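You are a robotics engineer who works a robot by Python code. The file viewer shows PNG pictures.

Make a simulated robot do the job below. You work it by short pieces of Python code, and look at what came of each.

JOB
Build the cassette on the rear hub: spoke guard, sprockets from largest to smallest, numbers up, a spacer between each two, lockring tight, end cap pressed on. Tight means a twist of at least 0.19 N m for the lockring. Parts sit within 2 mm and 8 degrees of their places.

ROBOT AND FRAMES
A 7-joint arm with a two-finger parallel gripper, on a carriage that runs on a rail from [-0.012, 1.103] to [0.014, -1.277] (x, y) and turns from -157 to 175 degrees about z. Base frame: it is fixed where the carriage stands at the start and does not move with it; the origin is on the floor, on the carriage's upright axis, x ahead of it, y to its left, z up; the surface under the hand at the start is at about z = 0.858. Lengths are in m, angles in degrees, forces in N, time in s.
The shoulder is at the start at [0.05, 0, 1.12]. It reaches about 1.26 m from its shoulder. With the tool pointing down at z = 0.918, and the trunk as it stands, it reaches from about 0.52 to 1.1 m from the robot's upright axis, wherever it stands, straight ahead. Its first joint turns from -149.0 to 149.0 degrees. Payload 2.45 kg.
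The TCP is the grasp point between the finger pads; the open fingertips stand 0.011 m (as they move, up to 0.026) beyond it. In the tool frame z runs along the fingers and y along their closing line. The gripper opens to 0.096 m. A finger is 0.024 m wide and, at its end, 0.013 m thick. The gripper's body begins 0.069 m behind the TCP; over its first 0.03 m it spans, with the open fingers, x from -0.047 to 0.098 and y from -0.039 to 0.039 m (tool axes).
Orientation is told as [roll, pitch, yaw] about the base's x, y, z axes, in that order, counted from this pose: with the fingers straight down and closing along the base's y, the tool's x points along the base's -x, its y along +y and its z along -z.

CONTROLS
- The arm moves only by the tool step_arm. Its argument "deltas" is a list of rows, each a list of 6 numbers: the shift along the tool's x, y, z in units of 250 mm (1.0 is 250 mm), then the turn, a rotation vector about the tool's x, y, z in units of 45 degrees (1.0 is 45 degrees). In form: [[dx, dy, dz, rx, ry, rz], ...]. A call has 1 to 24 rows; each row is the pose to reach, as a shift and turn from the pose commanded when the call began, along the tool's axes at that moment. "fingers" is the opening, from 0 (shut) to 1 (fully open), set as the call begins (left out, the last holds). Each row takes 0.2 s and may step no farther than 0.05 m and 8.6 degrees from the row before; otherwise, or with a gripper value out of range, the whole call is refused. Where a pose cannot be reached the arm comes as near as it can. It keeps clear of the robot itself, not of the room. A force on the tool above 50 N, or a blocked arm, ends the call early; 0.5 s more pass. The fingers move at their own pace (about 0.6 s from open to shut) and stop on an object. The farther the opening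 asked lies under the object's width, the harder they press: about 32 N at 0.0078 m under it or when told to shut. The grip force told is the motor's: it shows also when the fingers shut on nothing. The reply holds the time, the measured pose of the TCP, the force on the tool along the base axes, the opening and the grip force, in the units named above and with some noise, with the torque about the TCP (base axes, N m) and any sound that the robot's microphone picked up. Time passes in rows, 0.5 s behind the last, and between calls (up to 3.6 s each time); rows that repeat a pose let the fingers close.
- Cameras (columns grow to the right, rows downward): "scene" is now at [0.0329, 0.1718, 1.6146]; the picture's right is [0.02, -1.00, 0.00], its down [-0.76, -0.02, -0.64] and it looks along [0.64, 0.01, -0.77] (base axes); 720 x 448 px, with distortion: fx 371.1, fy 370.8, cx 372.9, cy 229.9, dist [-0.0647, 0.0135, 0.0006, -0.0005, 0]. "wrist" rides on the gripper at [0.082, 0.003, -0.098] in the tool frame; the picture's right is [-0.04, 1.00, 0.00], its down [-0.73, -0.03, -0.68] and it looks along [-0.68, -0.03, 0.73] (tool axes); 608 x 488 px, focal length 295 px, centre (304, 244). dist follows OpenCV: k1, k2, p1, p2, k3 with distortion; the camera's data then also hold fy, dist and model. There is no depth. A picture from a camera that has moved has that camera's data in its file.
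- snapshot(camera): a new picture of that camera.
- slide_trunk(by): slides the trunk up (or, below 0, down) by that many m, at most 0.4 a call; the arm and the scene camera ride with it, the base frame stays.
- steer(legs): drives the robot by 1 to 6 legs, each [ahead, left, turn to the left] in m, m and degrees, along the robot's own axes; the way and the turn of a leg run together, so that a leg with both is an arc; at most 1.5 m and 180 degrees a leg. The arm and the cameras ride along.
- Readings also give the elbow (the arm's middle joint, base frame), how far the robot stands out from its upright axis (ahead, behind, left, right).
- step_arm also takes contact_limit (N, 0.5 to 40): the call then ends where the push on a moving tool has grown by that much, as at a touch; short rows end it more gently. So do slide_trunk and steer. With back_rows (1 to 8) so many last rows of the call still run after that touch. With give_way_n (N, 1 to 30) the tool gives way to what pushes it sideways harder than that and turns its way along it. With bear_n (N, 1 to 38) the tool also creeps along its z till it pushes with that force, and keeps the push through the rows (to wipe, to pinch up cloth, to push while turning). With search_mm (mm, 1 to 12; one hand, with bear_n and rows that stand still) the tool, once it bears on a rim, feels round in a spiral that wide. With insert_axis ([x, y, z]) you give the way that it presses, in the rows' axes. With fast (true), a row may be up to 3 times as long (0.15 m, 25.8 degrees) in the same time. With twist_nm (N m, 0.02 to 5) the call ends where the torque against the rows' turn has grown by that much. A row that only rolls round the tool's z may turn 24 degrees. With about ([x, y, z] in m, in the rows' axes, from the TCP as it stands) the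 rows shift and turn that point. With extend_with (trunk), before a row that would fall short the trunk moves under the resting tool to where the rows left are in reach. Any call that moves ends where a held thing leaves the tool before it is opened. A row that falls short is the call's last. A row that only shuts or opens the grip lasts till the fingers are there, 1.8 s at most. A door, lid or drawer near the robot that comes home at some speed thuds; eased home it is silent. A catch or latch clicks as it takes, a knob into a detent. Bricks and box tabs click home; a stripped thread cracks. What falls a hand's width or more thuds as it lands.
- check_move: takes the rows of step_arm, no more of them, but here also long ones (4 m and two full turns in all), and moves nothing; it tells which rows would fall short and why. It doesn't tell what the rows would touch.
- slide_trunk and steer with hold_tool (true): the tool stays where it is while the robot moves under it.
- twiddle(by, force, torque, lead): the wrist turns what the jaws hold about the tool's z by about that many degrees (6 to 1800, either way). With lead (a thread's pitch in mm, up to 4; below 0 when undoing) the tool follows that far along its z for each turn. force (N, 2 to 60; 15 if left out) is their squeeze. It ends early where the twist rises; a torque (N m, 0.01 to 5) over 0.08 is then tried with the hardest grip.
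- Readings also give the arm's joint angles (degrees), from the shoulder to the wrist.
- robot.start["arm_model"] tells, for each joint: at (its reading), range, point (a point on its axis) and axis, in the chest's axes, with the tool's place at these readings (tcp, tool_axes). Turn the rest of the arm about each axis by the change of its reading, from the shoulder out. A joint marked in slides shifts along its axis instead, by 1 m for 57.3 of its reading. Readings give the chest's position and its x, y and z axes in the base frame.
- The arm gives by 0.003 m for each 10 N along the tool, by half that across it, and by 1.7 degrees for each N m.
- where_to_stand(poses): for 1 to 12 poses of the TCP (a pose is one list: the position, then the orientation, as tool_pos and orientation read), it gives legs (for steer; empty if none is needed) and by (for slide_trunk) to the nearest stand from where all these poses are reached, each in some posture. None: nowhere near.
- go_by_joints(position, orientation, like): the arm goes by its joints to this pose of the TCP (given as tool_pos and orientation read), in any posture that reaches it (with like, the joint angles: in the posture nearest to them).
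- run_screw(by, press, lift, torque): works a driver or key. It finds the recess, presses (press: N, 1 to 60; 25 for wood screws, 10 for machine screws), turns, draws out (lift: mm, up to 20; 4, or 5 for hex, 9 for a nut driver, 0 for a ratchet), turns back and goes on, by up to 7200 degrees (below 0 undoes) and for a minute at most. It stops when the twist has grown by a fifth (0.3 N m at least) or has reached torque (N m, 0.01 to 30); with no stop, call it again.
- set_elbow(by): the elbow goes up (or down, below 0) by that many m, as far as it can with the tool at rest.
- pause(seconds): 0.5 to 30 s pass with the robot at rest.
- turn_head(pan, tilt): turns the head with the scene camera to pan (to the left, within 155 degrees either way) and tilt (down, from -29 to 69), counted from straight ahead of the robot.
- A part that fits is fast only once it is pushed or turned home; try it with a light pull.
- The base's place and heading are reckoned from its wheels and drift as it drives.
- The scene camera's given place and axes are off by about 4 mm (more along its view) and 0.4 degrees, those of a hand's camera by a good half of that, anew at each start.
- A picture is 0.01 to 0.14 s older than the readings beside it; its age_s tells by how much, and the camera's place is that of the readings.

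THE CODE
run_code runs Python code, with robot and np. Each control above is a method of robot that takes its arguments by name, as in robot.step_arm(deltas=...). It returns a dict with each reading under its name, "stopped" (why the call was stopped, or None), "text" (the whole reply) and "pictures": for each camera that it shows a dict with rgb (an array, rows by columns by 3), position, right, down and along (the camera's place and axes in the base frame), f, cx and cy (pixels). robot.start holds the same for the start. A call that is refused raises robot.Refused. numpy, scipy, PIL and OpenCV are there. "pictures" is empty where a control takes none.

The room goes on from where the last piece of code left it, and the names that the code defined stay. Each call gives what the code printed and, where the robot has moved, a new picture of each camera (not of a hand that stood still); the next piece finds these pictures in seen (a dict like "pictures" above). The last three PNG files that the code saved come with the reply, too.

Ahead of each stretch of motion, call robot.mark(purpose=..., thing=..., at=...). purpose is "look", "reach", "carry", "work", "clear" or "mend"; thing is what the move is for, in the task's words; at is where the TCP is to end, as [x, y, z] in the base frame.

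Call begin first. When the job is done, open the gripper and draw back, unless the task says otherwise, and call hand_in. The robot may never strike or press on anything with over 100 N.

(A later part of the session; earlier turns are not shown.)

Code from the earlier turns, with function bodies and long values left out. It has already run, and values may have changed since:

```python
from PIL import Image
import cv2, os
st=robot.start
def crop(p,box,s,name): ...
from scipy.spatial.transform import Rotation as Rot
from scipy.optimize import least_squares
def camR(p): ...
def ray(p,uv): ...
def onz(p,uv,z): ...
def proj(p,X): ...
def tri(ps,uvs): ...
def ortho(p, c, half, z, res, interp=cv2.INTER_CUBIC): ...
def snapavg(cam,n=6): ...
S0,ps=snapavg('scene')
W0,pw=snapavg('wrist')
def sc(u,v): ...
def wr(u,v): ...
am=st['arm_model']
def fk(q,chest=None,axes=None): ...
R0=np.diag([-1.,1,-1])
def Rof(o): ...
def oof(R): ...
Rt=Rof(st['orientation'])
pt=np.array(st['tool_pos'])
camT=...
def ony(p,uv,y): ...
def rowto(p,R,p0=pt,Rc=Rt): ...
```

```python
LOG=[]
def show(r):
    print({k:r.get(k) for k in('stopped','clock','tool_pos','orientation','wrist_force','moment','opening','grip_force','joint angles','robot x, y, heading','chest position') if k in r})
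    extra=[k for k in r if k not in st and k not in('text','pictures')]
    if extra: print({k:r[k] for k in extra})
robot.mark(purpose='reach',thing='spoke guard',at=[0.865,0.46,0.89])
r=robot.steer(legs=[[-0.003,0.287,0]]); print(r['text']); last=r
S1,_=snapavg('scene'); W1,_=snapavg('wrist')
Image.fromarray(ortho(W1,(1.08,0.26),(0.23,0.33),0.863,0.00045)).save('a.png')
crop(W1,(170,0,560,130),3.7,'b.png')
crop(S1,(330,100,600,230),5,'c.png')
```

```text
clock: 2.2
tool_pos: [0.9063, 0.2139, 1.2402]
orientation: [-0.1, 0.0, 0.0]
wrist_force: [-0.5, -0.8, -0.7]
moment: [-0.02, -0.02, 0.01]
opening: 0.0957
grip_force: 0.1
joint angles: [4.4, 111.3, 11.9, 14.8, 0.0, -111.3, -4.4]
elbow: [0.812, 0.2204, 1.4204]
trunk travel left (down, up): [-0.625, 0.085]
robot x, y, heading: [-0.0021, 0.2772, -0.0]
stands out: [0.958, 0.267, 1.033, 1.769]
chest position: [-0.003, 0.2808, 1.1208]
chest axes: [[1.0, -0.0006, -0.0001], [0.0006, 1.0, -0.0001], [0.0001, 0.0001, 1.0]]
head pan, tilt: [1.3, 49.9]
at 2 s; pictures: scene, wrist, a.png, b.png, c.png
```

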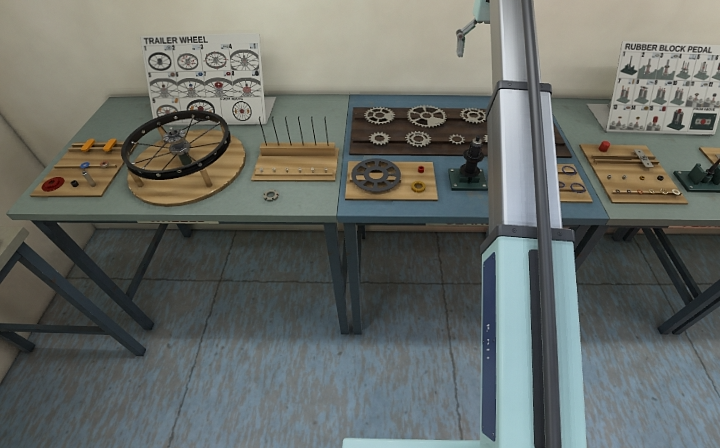

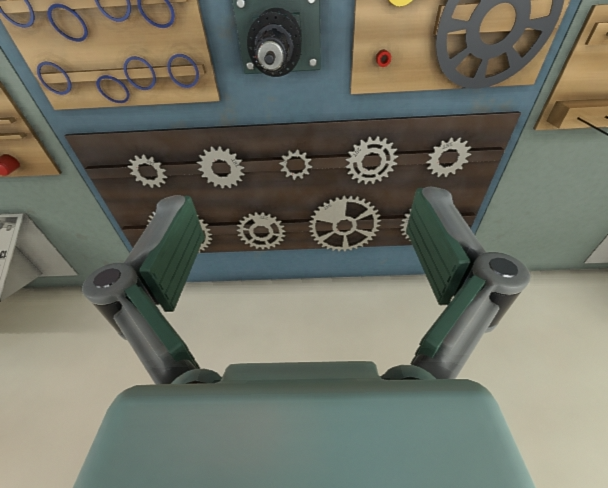

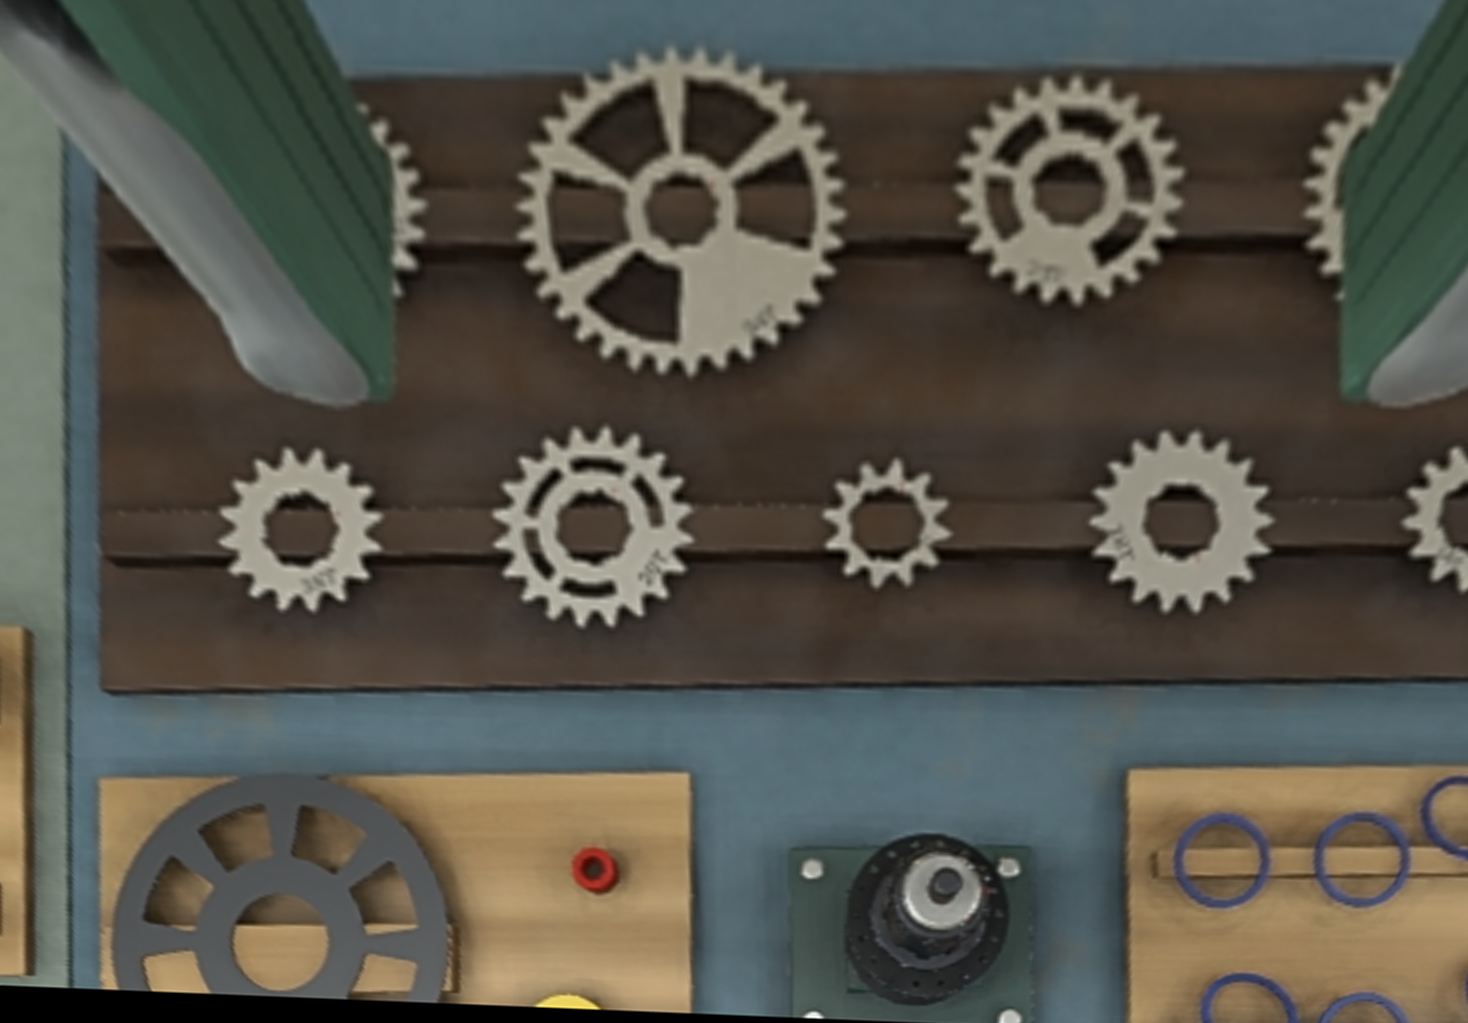

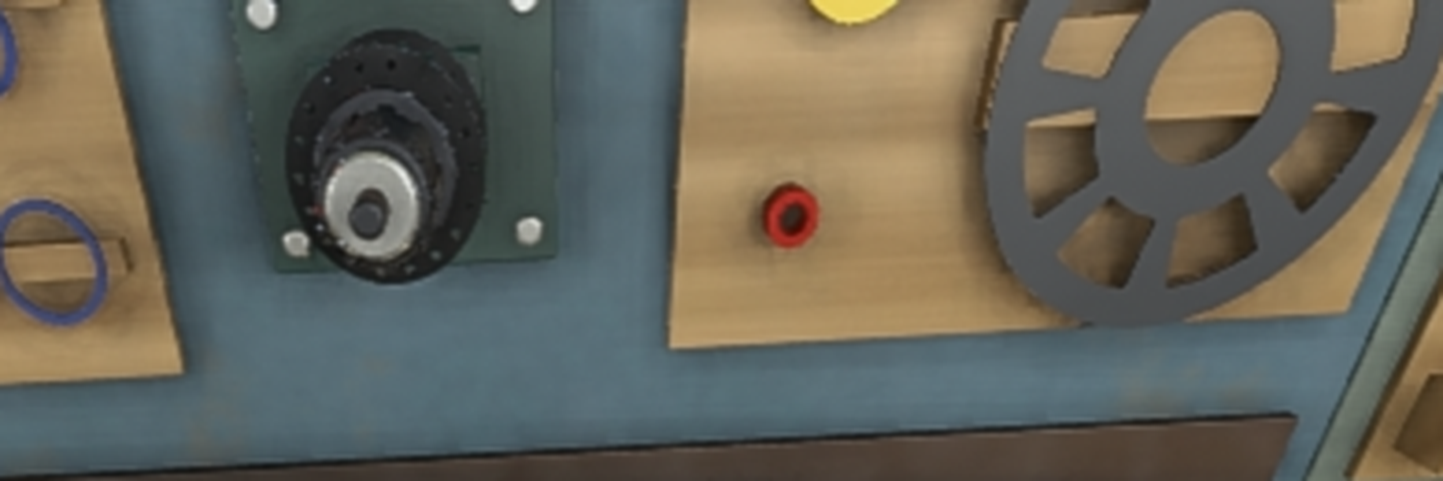

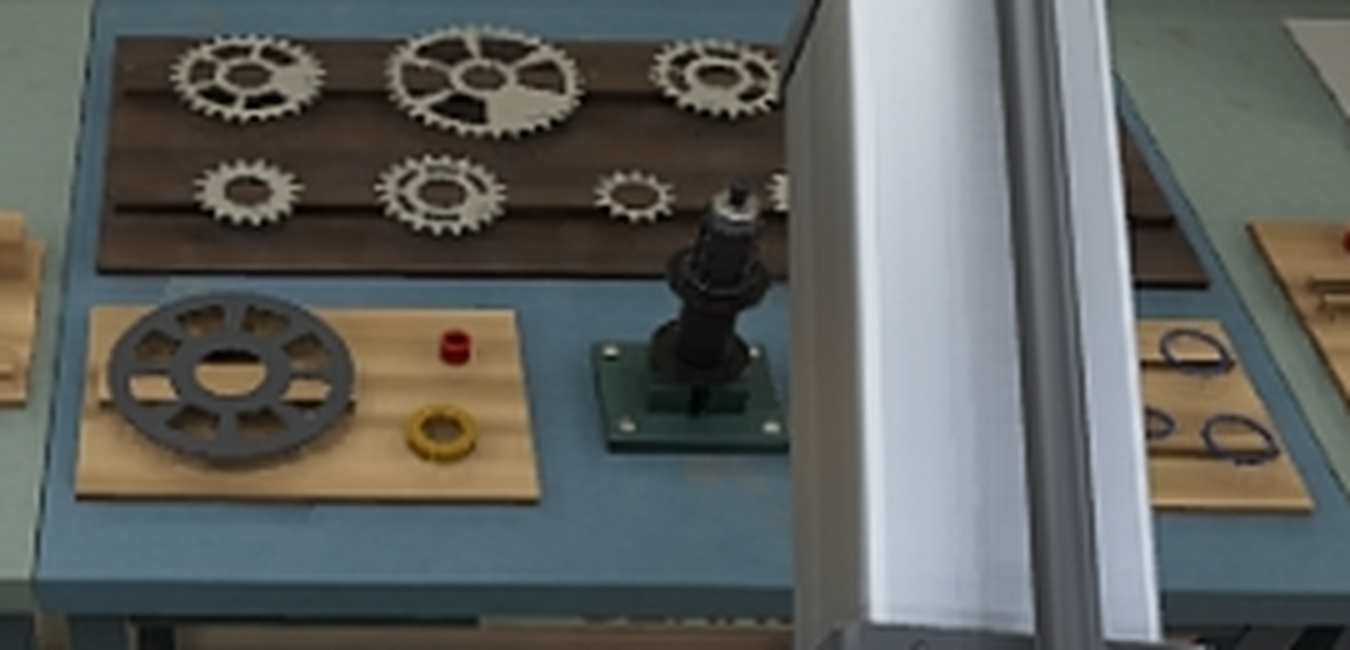

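```python
from scipy.spatial.transform import Slerp
CP=np.array(last['tool_pos']); CR=Rof(last['orientation'])
def ang(A,B): return np.degrees(Rot.from_matrix(A.T@B).magnitude())
def path(wps,vp=0.04,va=7.5,smooth=True,ease=True):
    # wps: list of (p,R); returns poses along a corner-rounded, eased path
    P=[CP]+[np.array(w[0],float) for w in wps]; Rs=[CR]+[w[1] for w in wps]
    c=[max(np.linalg.norm(P[i+1]-P[i])/vp,ang(Rs[i],Rs[i+1])/va,1e-6) for i in range(len(P)-1)]
    s=np.r_[0,np.cumsum(c)]; tot=s[-1]
    n=max(1,int(np.ceil(tot+(1.0 if ease and tot>1 else 0)-1e-6)))
    if ease and n>2:
        w=np.ones(n); w[0]=w[-1]=0.5
    else: w=np.ones(n)
    t=np.cumsum(w)/w.sum()*tot; t[-1]=tot
    sl=Slerp(s,Rot.from_matrix(np.array(Rs))); P=np.array(P); out=[]
    for ti in t:
        h=min(0.6,ti,tot-ti) if smooth else 0
        tt=np.clip(ti+np.linspace(-h,h,5),0,tot)
        out.append((np.array([np.interp(tt,s,P[:,k]).mean() for k in range(3)]),sl(min(ti,tot)).as_matrix()))
    return out
def rows_of(poses): return [[float(x) for x in rowto(p,R,CP,CR)] for p,R in poses]
def run(poses,quiet=False,**kw):
    global CP,CR,last
    r=robot.step_arm(deltas=rows_of(poses),**kw); last=r
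    if r['stopped'] or any(k in kw for k in('bear_n','give_way_n','search_mm')):
        CP=np.array(r['tool_pos']); CR=Rof(r['orientation'])
    else: CP,CR=np.array(poses[-1][0]),poses[-1][1]
    LOG.append((r,CP.copy(),CR.copy()))
    if not quiet:
        show(r); print('  meas-cmd mm',(np.array(r['tool_pos'])-poses[-1][0])*1000,'deg',np.degrees(Rot.from_matrix(Rof(r['orientation'])@poses[-1][1].T).as_rotvec()))
    return r
def go(wps,vp=0.04,va=7.5,check=True,**kw):
    ps=path(wps,vp,va)
    if check:
        t=robot.check_move(deltas=rows_of(ps[:24]))['text']
        if 'every row' not in t: print('NOT MOVED:',t); return None
    while ps:
        r=run(ps[:24],**kw); ps=ps[24:]
        if r['stopped']: break
    return r
def G(yaw,tilt): return Rof([0,tilt,yaw])
Rg=G(-69.5,20)
hov=np.array([0.886,0.4636,0.863+0.07])-Rg@np.array([-0.010,0,0.018])
print(hov)
robot.mark(purpose='reach',thing='spoke guard',at=list(map(float,hov-[0,0,0.075])))
r=go([(hov+[0,0,0.06],Rg),(hov,Rg)],fingers=0.87)
W2,_=snapavg('wrist'); S2,_=snapavg('scene')
crop(W2,(0,0,608,400),2.4,'a.png')
Image.fromarray(ortho(W2,(0.886,0.4636),0.09,0.863,0.0002)).save('b.png')
```

```text
[0.8849 0.4666 0.9533]
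{'stopped': None, 'clock': 5.5, 'tool_pos': [0.886, 0.4676, 0.9526], 'orientation': [0.2, 19.9, -69.4], 'wrist_force': [-0.5, 0.1, 0.2], 'moment': [0.01, 0.01, 0.0], 'opening': 0.0837, 'grip_force': 0.0, 'joint angles': [-7.8, 92.4, 10.5, 13.2, 19.6, -96.6, 78.6], 'robot x, y, heading': [-0.0022, 0.2814, 0.0], 'chest position': [-0.0031, 0.2813, 1.1208]}
{"joints allow a turn about the tool's z of": [90.0, -250.0]}
  meas-cmd mm [ 1.1349  0.9647 -0.7347] deg [-0.0276 -0.2111  0.0318]
at 6 s; pictures: scene, wrist, a.png, b.png
```

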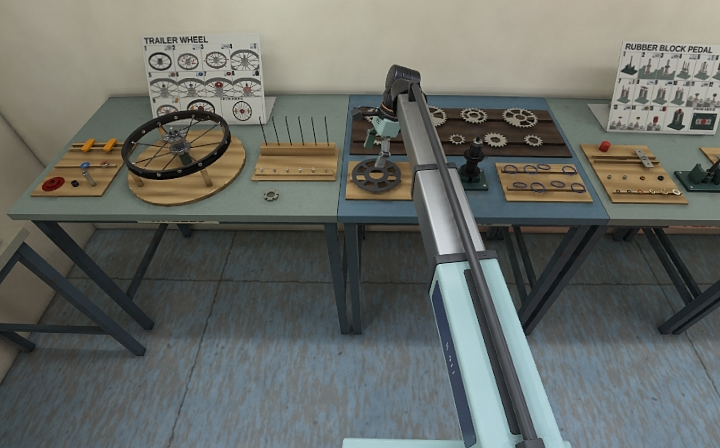

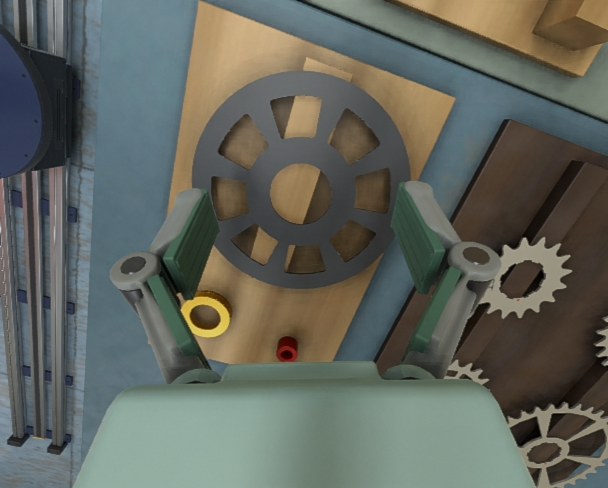

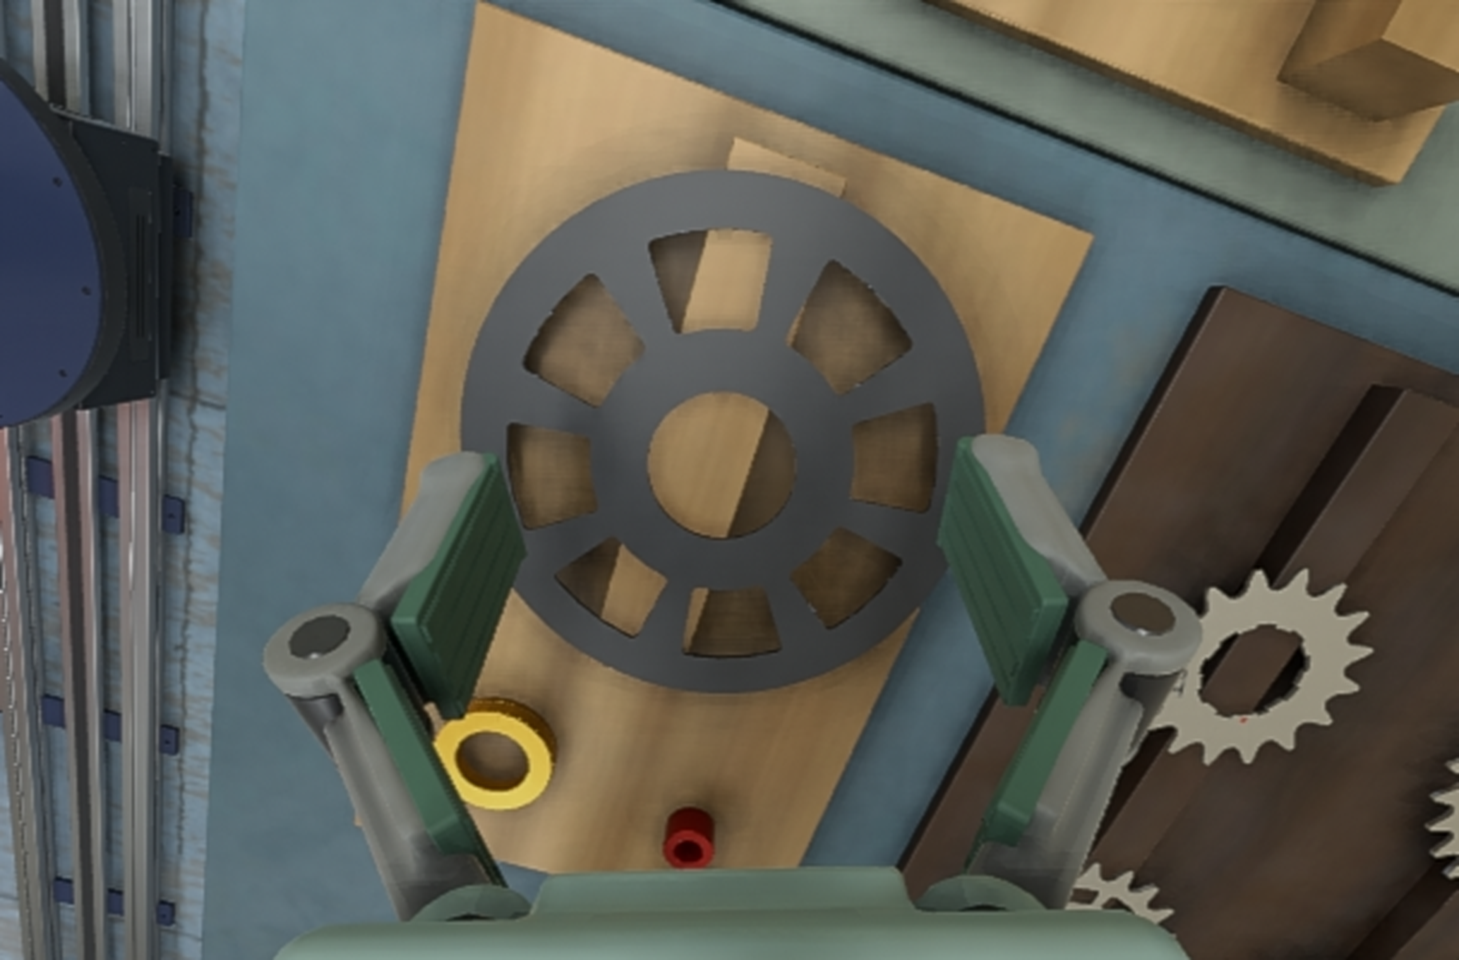

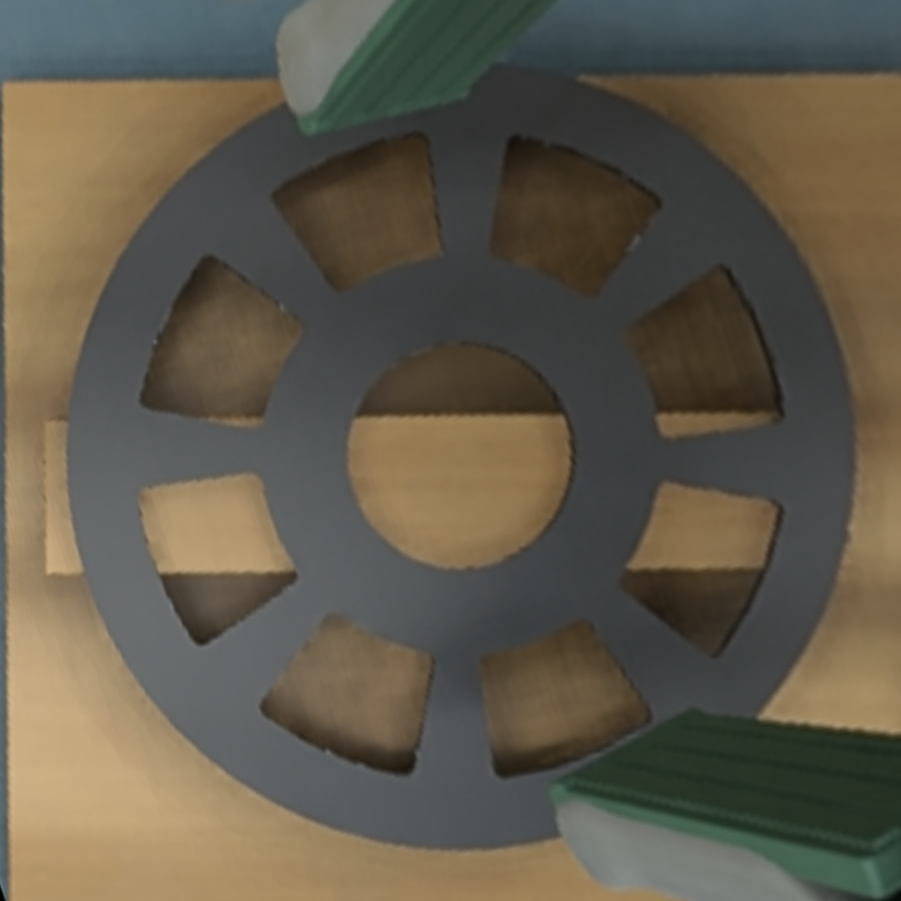

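```python
from scipy.ndimage import map_coordinates, gaussian_filter
def samp(img,uv):
    return np.stack([map_coordinates(img[...,k],[uv[...,1],uv[...,0]],order=1,mode='nearest') for k in range(img.shape[2])],-1)
def edges(p,X,Tn,w,chan=None,sign=0,mask=None,thr=3):
    # X model points, Tn tangents (3D). returns measured edge px, image normals, ok
    uv=np.atleast_2d(proj(p,X)); t=np.atleast_2d(proj(p,X+Tn*1e-4))-uv; t/=np.linalg.norm(t,axis=1,keepdims=True)+1e-12
    n=np.c_[t[:,1],-t[:,0]]
    if '_lin' not in p: p['_lin']=gaussian_filter(p['rgb'].astype(float),(0.5,0.5,0))
    img=p['_lin']
    if chan is not None: img=(img@np.array(chan,float))[...,None]
    s=np.arange(-w-1,w+1.01,0.25)
    v=samp(img,uv[:,None,:]+s[None,:,None]*n[:,None,:])
    g=v[:,4:]-v[:,:-4]; sc_=s[2:-2]
    gm=np.linalg.norm(g,axis=2) if sign==0 else np.maximum(sign*g[...,0],0)
    k=np.argmax(gm*np.exp(-0.5*(sc_/(w*1.2))**2),1); pk=gm[np.arange(len(k)),k]
    win=(np.abs(np.arange(len(sc_))[None]-k[:,None])<=5)*np.maximum(gm-0.5*pk[:,None],0)
    d=(win*sc_).sum(1)/(win.sum(1)+1e-9)
    H,W=img.shape[:2]
    ok=(pk>thr)&(k>0)&(k<len(sc_)-1)&(uv[:,0]>2)&(uv[:,0]<W-3)&(uv[:,1]>2)&(uv[:,1]<H-3)
    if mask is not None:
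        ok&=~mask[np.clip(uv[:,1].round().astype(int),0,H-1),np.clip(uv[:,0].round().astype(int),0,W-1)]
    return uv+d[:,None]*n,n,ok
def fit(model,x0,views,ws=(5,3,2,1.5),prior=None,chan=None,sign=0,fs=0.4,thr=3):
    # model(x,i)->(cam,X,T)
    x=np.array(x0,float)
    for w in ws:
        obs=[]
        for i,p in enumerate(views):
            c,X,T=model(x,i); q=dict(p); q.update({k:c[k] for k in('position','right','down','along')})
            obs.append(edges(q,X,T,w,chan,sign,p.get('mask'),thr))
        def res(x):
            o=[]
            for i,(e,n,ok) in enumerate(obs):
                c,X,T=model(x,i); o.append(((np.atleast_2d(proj(c,X))-e)*n).sum(1)[ok])
            if prior: o.append(prior(x))
            return np.concatenate(o)
        s=least_squares(res,x,loss='cauchy',f_scale=fs,x_scale='jac'); x=s.x
    return x,float(np.median(np.abs(s.fun))),[int(o[2].sum()) for o in obs]
def arc(r,z=0,a0=0,a1=360,n=60):
    a=np.radians(np.linspace(a0,a1,n,endpoint=(a1-a0)<360))
    return np.c_[r*np.cos(a),r*np.sin(a),np.full(n,z)],np.c_[-np.sin(a),np.cos(a),np.zeros(n)]
def radial(a,r0,r1,n=6,z=0):
    d=np.array([np.cos(np.radians(a)),np.sin(np.radians(a)),0]); return np.linspace(r0,r1,n)[:,None]*d+[0,0,z],np.tile(d,(n,1))
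def cat(L): return np.vstack([l[0] for l in L]),np.vstack([l[1] for l in L])
def place(XT,c,yaw=0,tilt=(0,0)):
    R=Rot.from_rotvec(np.radians([tilt[0],tilt[1],0])).as_matrix()@Rot.from_euler('z',yaw,degrees=True).as_matrix()
    return XT[0]@R.T+np.array(c),XT[1]@R.T
def overlay(p,X,name,s=5,pad=15,box=None,col=(255,0,255)):
    uv=np.atleast_2d(proj(p,X)); H,W=p['rgb'].shape[:2]
    if box is None: box=(int(max(0,uv[:,0].min()-pad)),int(max(0,uv[:,1].min()-pad)),int(min(W,uv[:,0].max()+pad)),int(min(H,uv[:,1].max()+pad)))
    if s is None: s=min(1300/(box[2]-box[0]),1000/(box[3]-box[1]))
    im=cv2.resize(p['rgb'][box[1]:box[3],box[0]:box[2]],None,fx=s,fy=s,interpolation=cv2.INTER_CUBIC)
    for u,v in uv: cv2.circle(im,(int(round(((u-box[0]+.5)*s-.5)*4)),int(round(((v-box[1]+.5)*s-.5)*4))),6,col,-1,cv2.LINE_AA,2)
    if name: Image.fromarray(im).save(name)
    return im
def guard_model(ro,rb,ri,rw,hw):
    L=[arc(ro,n=120),arc(rb,n=50)]
    for k in range(8):
        a=45*k; L+=[arc(ri,0,a-hw+4,a+hw-4,5),arc(rw,0,a-hw+3,a+hw-3,7),radial(a-hw,ri+.003,rw-.003),radial(a+hw,ri+.003,rw-.003)]
    return cat(L)
def m(x,i):
    return ([W1,W2][i],)+place(guard_model(*x[4:9]),x[:3]+(np.r_[x[9:11],0] if i==0 else 0),x[3])
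x,e,n=fit(m,[0.884,0.463,0.879,20.5,0.0725,0.021,0.0365,0.0595,16,0,-0.005],[W1,W2]); print(x,e,n); xg=x
overlay(W2,m(x,1)[1],'a.png',None); overlay(W1,m(x,0)[1],'b.png',None)
crop(W2,(465,225,585,330),10,'c.png')
```

```text
[ 0.8843  0.4647  0.8771 21.2458  0.0737  0.021   0.0373  0.0608 15.6625  0.0002 -0.0079] 0.15064593877484114 [244, 354]
at 6 s; pictures: a.png, b.png, c.png
```

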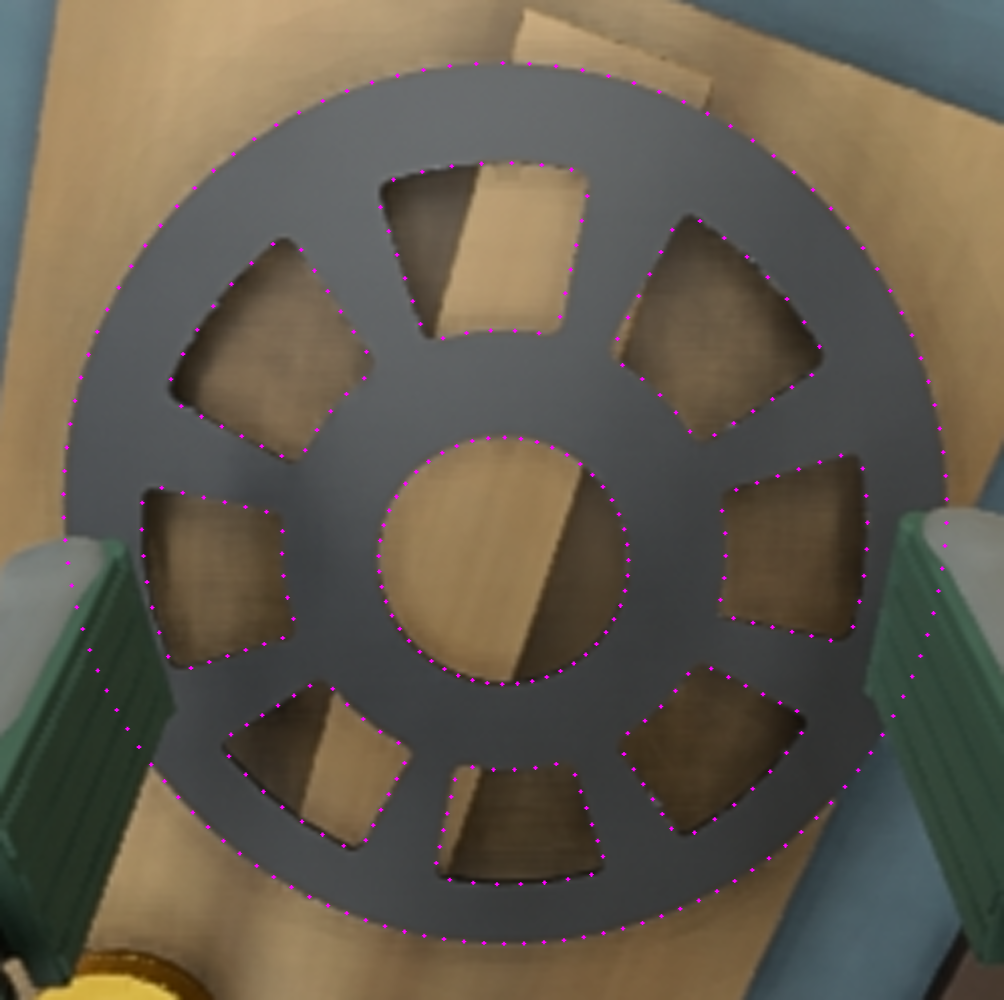

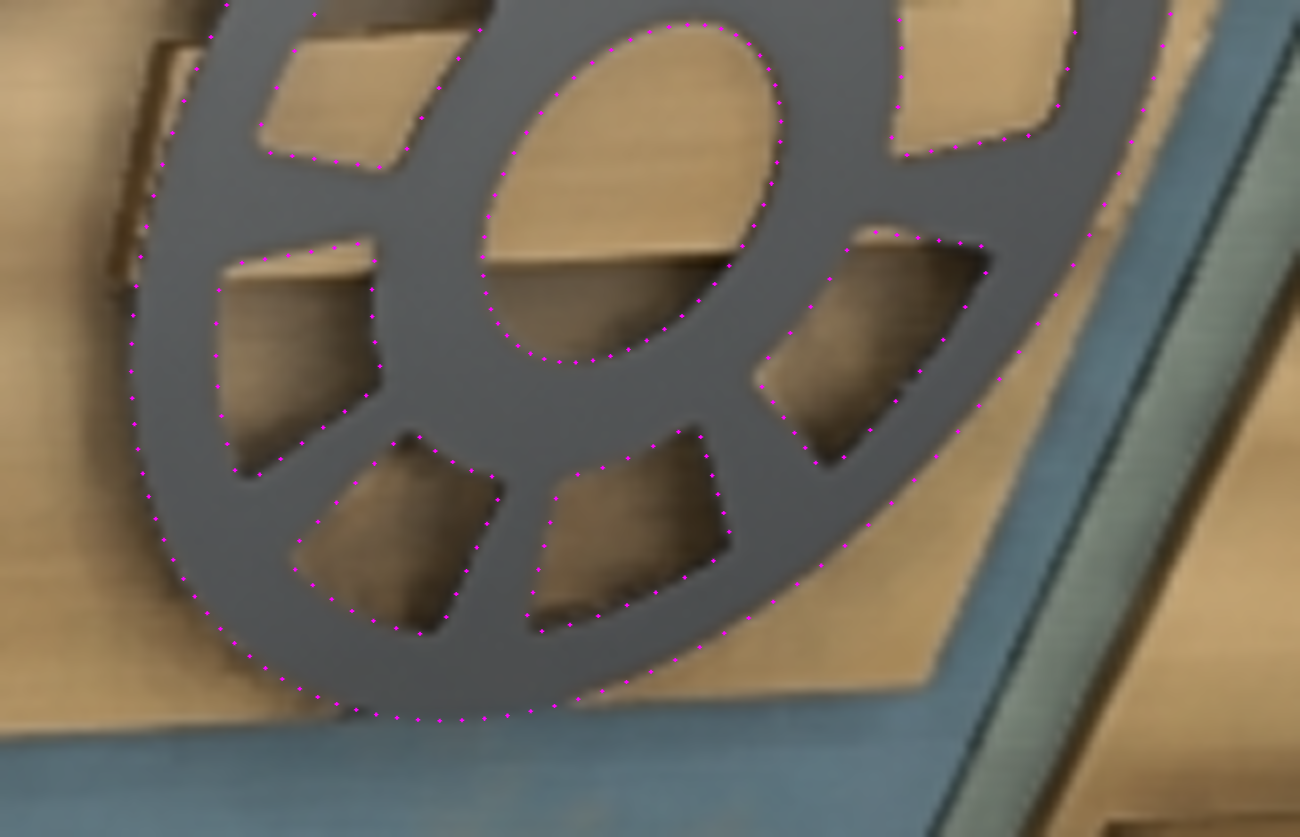

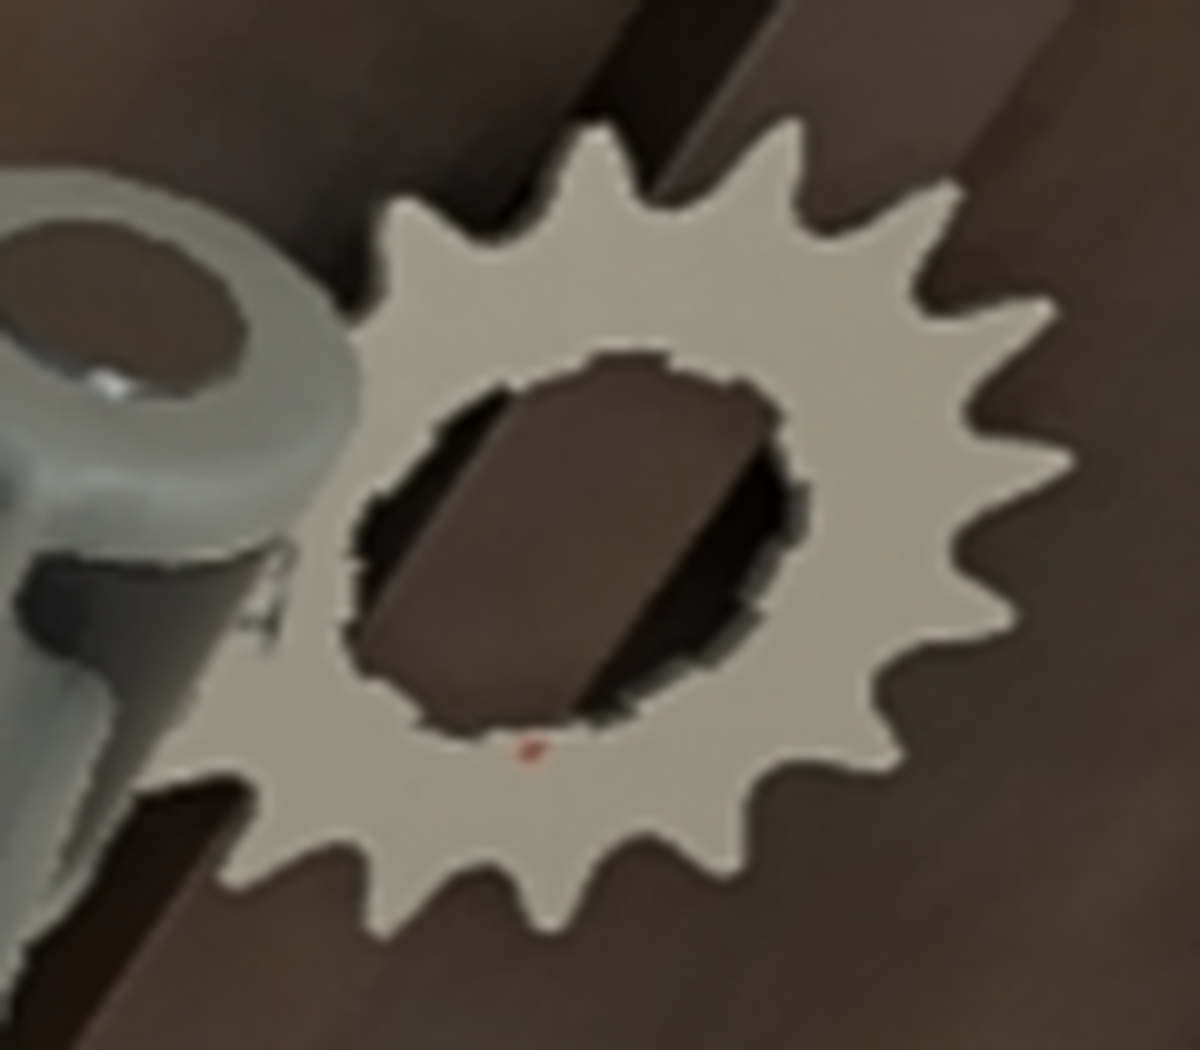

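```python
c16=onz(W2,(465+57.5,225+54.5),0.877); print(c16)
Image.fromarray(ortho(W2,c16,0.042,0.877,0.00008)).save('a.png')
def polar(p,c,z,r0,r1,dr=0.0001,da=0.25,tilt=(0,0)):
    a=np.radians(np.arange(0,360,da)); r=np.arange(r1,r0,-dr)
    A,Rr=np.meshgrid(a,r); X=np.c_[(Rr*np.cos(A)).ravel(),(Rr*np.sin(A)).ravel(),np.zeros(A.size)]
    X=X@Rot.from_rotvec(np.radians([tilt[0],tilt[1],0])).as_matrix().T+[c[0],c[1],z]
    uv=proj(p,X).reshape(*A.shape,2).astype(np.float32)
    return cv2.remap(p['rgb'],uv[...,0],uv[...,1],cv2.INTER_CUBIC)
Image.fromarray(polar(W2,c16,0.877,0.01,0.04,0.00005)).save('b.png')
```

```text
[1.0641 0.4567 0.877 ]
at 6 s; pictures: a.png, b.png
```

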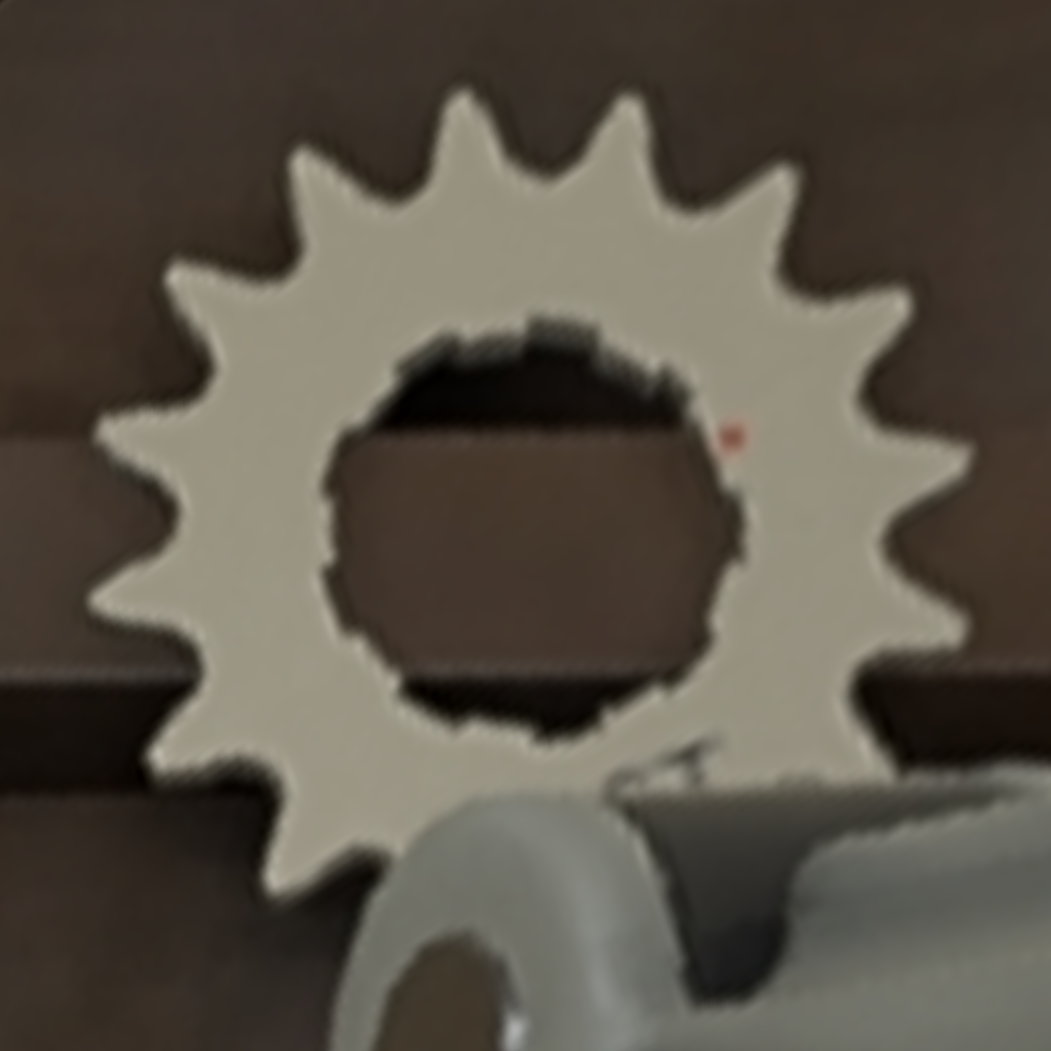

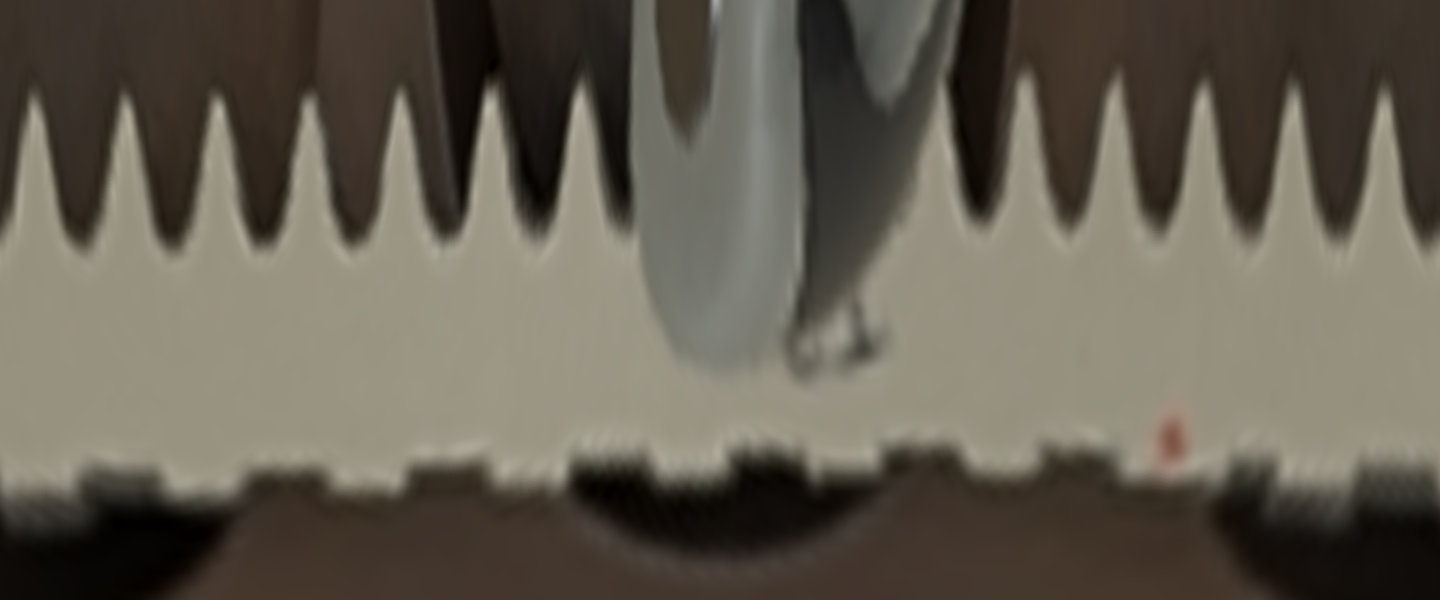

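```python
def rp(N): return 0.0127/(2*np.sin(np.pi/N))
PROF=np.array([0.0032,0.0005,-0.0022,-0.0037,-0.0042]); US=np.array([0.05,0.17,0.28,0.39,0.5])
def teeth(N,prof=None,dense=1):
    prof=PROF if prof is None else prof
    u=np.r_[-US[::-1],US]; rr=rp(N)+np.r_[prof[::-1],prof]
    a=(np.arange(N)[:,None]+u[None])*2*np.pi/N; V=np.stack([rr*np.cos(a),rr*np.sin(a),0*a],-1)
    M=(V[:,1:]+V[:,:-1])/2; T=V[:,1:]-V[:,:-1]; keep=[0,1,2,3,5,6,7,8]
    M=M[:,keep].reshape(-1,3); T=T[:,keep].reshape(-1,3)
    return M,T/np.linalg.norm(T,axis=1,keepdims=True)
def grip_mask(p,op):
    m_=np.zeros(p['rgb'].shape[:2],np.uint8); m_[360:]=1
    t=(0.0957-op)/0.012
    Lp=np.array([[190,192],[207,238],[176,312],[225,365],[160,385],[80,290],[158,200]],float); Rp=np.array([[424,184],[404,232],[436,304],[380,365],[465,385],[532,280],[452,190]],float)
    if op<0.09:
        Lp=np.array([[207,185],[222,230],[190,300],[225,365],[160,385],[107,275],[175,190]],float); Rp=np.array([[399,178],[388,226],[422,296],[380,365],[460,385],[504,268],[432,182]],float)
    for P_ in(Lp,Rp): cv2.fillPoly(m_,[P_.astype(np.int32)],1)
    return cv2.dilate(m_,np.ones((7,7)))>0
W0['mask']=grip_mask(W0,.0957);W1['mask']=W0['mask'];W2['mask']=grip_mask(W2,.0837)
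def initspr(p,N,c,rng=0.012,step=0.001):
    # template search at height c[2]
    res=0.0005; R_=rp(N)+0.008; o=ortho(p,c,R_+rng,c[2],res).astype(np.float32).mean(2)
    n=int(round(2*R_/res))+1; xs=R_-np.arange(n)*res; X,Y=np.meshgrid(xs,xs,indexing='ij'); rr=np.hypot(X,Y); aa=np.arctan2(Y,X)
    band=((rr>rp(N)-0.007)&(rr<rp(N)+0.006)).astype(np.float32); best=None
    for ph in np.arange(0,360/N,360/N/10):
        u=np.abs(((aa-np.radians(ph))*N/2/np.pi+.5)%1-.5); t=(rr<rp(N)+np.interp(u,US,PROF)).astype(np.float32)
        t=(t-(t*band).sum()/band.sum())*band
        s=cv2.matchTemplate(o,t,cv2.TM_CCORR); i,j=np.unravel_index(s.argmax(),s.shape)
        if best is None or s[i,j]>best[0]: best=(s[i,j],np.array([c[0]+rng-i*res,c[1]+rng-j*res,c[2],ph]))
    return best[1]
guess={34:(1.205,0.283),30:(1.205,-0.056),26:(1.205,0.455),23:(1.21,0.112),20:(1.066,0.322),18:(1.068,0.062),16:(1.064,0.456),14:(1.068,-0.067),12:(1.067,0.192)}
vis={0:[30,26,20,18,14,12,34],1:[34,23,20,18,16,14,12],2:[16,34]}
Ws=[W0,W1,W2]; ind={}
for i in vis:
    for N in vis[i]:
        x0=initspr(Ws[i],N,np.r_[guess[N],0.877],0.016)
        x,e,n=fit(lambda x,_:(Ws[i],)+place(teeth(N),np.r_[x[:2],0.877],x[2]),x0[[0,1,3]],[Ws[i]],ws=(2,1.5,1.5),chan=[.33,.33,.33],sign=-1)
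        x2,e2,n=fit(lambda x,_:(Ws[i],)+place(teeth(N),x[:3],x[3]),np.r_[x[:2],0.877,x[2]],[Ws[i]],ws=(2,1.5,1.5),chan=[.33,.33,.33],sign=-1)
        ind[i,N]=x; print(i,N,x,round(e,2),n,x2,round(e2,2))
```

```text
0 30 [ 1.2066 -0.0575 16.4174] 0.34 [193] [ 1.1974 -0.0577  0.8884 16.4535] 0.2
0 26 [1.2027 0.445  4.3663] 0.4 [139] [1.1943 0.4334 0.8875 4.3879] 0.31
0 20 [ 1.0659  0.3166 19.51  ] 0.47 [127] [ 1.055   0.2999  0.8975 19.8673] 0.47
0 18 [1.068  0.0597 0.4468] 0.56 [117] [1.0558 0.0538 0.9004 0.2988] 0.51
0 14 [ 1.0692 -0.0683 30.6643] 0.52 [84] [ 1.0529 -0.0682  0.9073 29.7654] 0.4
0 12 [ 1.0671  0.1884 35.3908] 0.6 [74] [ 1.0477  0.1683  0.9139 34.551 ] 0.42
0 34 [ 1.2034  0.2782 -1.6956] 0.36 [109] [ 1.1958  0.2708  0.8869 -1.5938] 0.32
1 34 [1.204  0.2816 9.0078] 0.32 [222] [1.196  0.2803 0.8869 9.0313] 0.21
1 23 [ 1.2132  0.1123 19.7834] 0.38 [143] [ 1.1984  0.1163  0.8946 19.8706] 0.22
1 20 [ 1.0654  0.3206 19.6523] 0.52 [130] [ 1.0556  0.3159  0.896  19.3264] 0.4
1 18 [1.0687 0.0636 0.2883] 0.48 [109] [1.0565 0.071  0.8991 0.5835] 0.33
1 16 [1.0692 0.4516 9.6395] 0.44 [83] [ 1.0658  0.4486  0.883  10.0187] 0.35
1 14 [ 1.0699 -0.0653 29.6437] 0.42 [90] [ 1.0567 -0.0505  0.9016 30.2784] 0.34
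1 12 [ 1.073   0.1924 19.9847] 0.5 [58] [ 1.0645  0.1931  0.8931 20.6556] 0.46
2 16 [ 1.0619  0.4591 11.3718] 0.5 [23] [ 1.0618  0.4592  0.8791 15.7082] 0.6
numpy/_core/fromnumeric.py:3860: RuntimeWarning: Mean of empty slice.
  return _methods._mean(a, axis=axis, dtype=dtype,
numpy/_core/_methods.py:144: RuntimeWarning: invalid value encountered in scalar divide
  ret = ret.dtype.type(ret / rcount)
2 34 [1.1995 0.29   2.1176] nan [0] [1.1995 0.29   0.877  2.1176] nan
at 6 s; pictures: none, as the robot has not moved
```

```python
GR=[.33,.33,.33]
vis={0:[30,26,20,18,14,12,34],1:[34,23,20,18,16,14,12],2:[16]}
for i in vis:
    for N in vis[i]:
        x0=initspr(Ws[i],N,np.r_[guess[N],0.877],0.016)
        x,e,n=fit(lambda x,_:(Ws[i],)+place(teeth(N),np.r_[x[:2],0.877],x[2]),x0[[0,1,3]],[Ws[i]],ws=(2,1.5,1.5),chan=GR,sign=1)
        x2,e2,n=fit(lambda x,_:(Ws[i],)+place(teeth(N),x[:3],x[3]),np.r_[x[:2],0.877,x[2]],[Ws[i]],ws=(2,1.5,1.5),chan=GR,sign=1)
        ind[i,N]=x; print(i,N,x,round(e,2),n,x2,round(e2,2))
x,e,n=fit(lambda x,_:(W2,)+place(teeth(16,x[3:8]),np.r_[x[:2],0.877],x[2]),np.r_[ind[2,16],PROF],[W2],ws=(2,1.5,1.5),chan=GR,sign=1,prior=lambda x:np.diff(x[3:8]-PROF,2)*1000); print(x,e)
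overlay(W2,place(teeth(16,x[3:8]),np.r_[x[:2],0.877],x[2])[0],'a.png',None)
```

```text
0 30 [ 1.2066 -0.0575 10.3879] 0.14 [240] [ 1.2038 -0.0576  0.8806 10.351 ] 0.11
0 26 [ 1.2024  0.4453 11.164 ] 0.14 [208] [ 1.2005  0.4426  0.8794 11.1735] 0.14
0 20 [ 1.0657  0.3166 10.312 ] 0.14 [160] [ 1.0636  0.3132  0.8811 10.334 ] 0.1
0 18 [ 1.0678  0.06   10.3612] 0.16 [144] [ 1.0645  0.0584  0.8833 10.3811] 0.08
0 14 [ 1.0688 -0.0683 16.7906] 0.2 [112] [ 1.0633 -0.0682  0.8876 16.8103] 0.09
0 12 [ 1.0668  0.1885 20.5096] 0.19 [96] [ 1.061   0.1823  0.8884 20.4516] 0.09
0 34 [1.2038 0.2779 3.5495] 0.12 [134] [1.2019 0.2759 0.8795 3.5449] 0.13
1 34 [1.204  0.2816 3.7331] 0.11 [272] [1.2028 0.2814 0.8786 3.7304] 0.11
1 23 [ 1.213   0.1121 12.0248] 0.2 [184] [ 1.2067  0.1139  0.8846 11.982 ] 0.1
1 20 [ 1.0657  0.32   10.4503] 0.12 [160] [ 1.0634  0.3191  0.8813 10.4564] 0.09
1 18 [ 1.0683  0.0634 10.4805] 0.16 [144] [ 1.0647  0.0657  0.8838 10.4794] 0.08
1 16 [1.0644 0.4479 9.1412] 0.14 [128] [1.0611 0.4447 0.8834 9.1176] 0.1
1 14 [ 1.0696 -0.0655 17.0085] 0.21 [112] [ 1.0629 -0.0576  0.8897 16.9386] 0.1
1 12 [ 1.0669  0.192  20.3902] 0.22 [96] [ 1.0598  0.1927  0.8906 20.4287] 0.08
2 16 [1.0636 0.4562 9.2152] 0.23 [91] [1.0659 0.4556 0.8747 9.2354] 0.17
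[ 1.0637  0.4563  9.2366  0.0034  0.0001 -0.003  -0.0041 -0.0042] 0.07840391481811941
at 6 s; pictures: a.png
```

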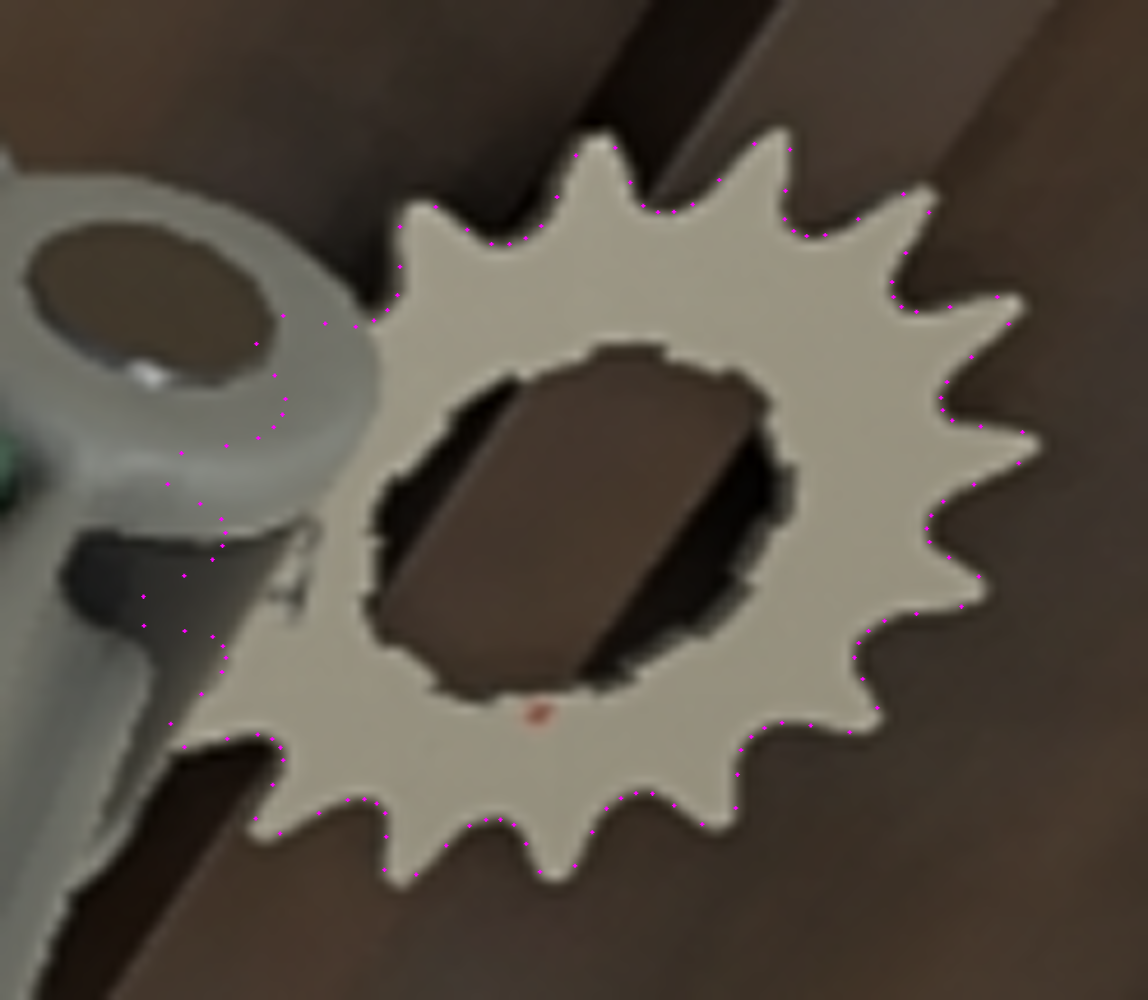

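```python
PROF=x[3:8].copy()
CTp=camT['position'].copy(); CTR=camR(camT).copy()   # rows: right, down, along in tool frame
U,_,Vt=np.linalg.svd(CTR); CTR=U@Vt
def toolof(p):
    Rc=camR(p); U,_,Vt=np.linalg.svd(Rc); Rc=U@Vt; R=Rc.T@CTR; return np.array(p['position'])-R@CTp,R
for w_ in Ws: w_['tp'],w_['tR']=toolof(w_); print(w_['tp'],oof(w_['tR']))
def mkcam(tp,tR,cal,f=294.9):
    Rc=CTR@Rot.from_rotvec(np.radians(cal[3:6])).as_matrix().T; Rw=Rc@tR.T
    return {'position':tp+tR@(CTp+cal[:3]),'right':Rw[0],'down':Rw[1],'along':Rw[2],'f':f,'cx':303.5+CXO,'cy':243.5+CXO}
CXO=0.0
def line(a,b,n):
    a=np.array(a,float);b=np.array(b,float); return np.linspace(a,b,n),np.tile((b-a)/np.linalg.norm(b-a),(n,1))
def pads(op,zt,w=0.012):
    L=[]
    for s in(-1,1):
        y=s*op/2; L+=[line([-w,y,zt-0.003],[-w,y,zt-0.04],14),line([-w+.002,y,zt],[w-.002,y,zt],14)]
    return cat(L)
for w_,op,zt in((W1,.0957,.008),(W2,.0837,.0125)):
    c=mkcam(np.zeros(3),np.eye(3),np.array([0,.001,0,0,0,0])); c['rgb']=w_['rgb']
    overlay(c,pads(op,zt)[0],'a.png' if w_ is W1 else 'b.png',None,pad=30)
```

```text
[ 0.9097 -0.0657  1.2398] [-0.1  0.   0. ]
[0.9069 0.2149 1.2388] [-0.2712 -0.1304 -0.0171]
[0.887  0.4699 0.9544] [ -0.0669  19.9813 -69.3487]
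at 6 s; pictures: a.png, b.png
```

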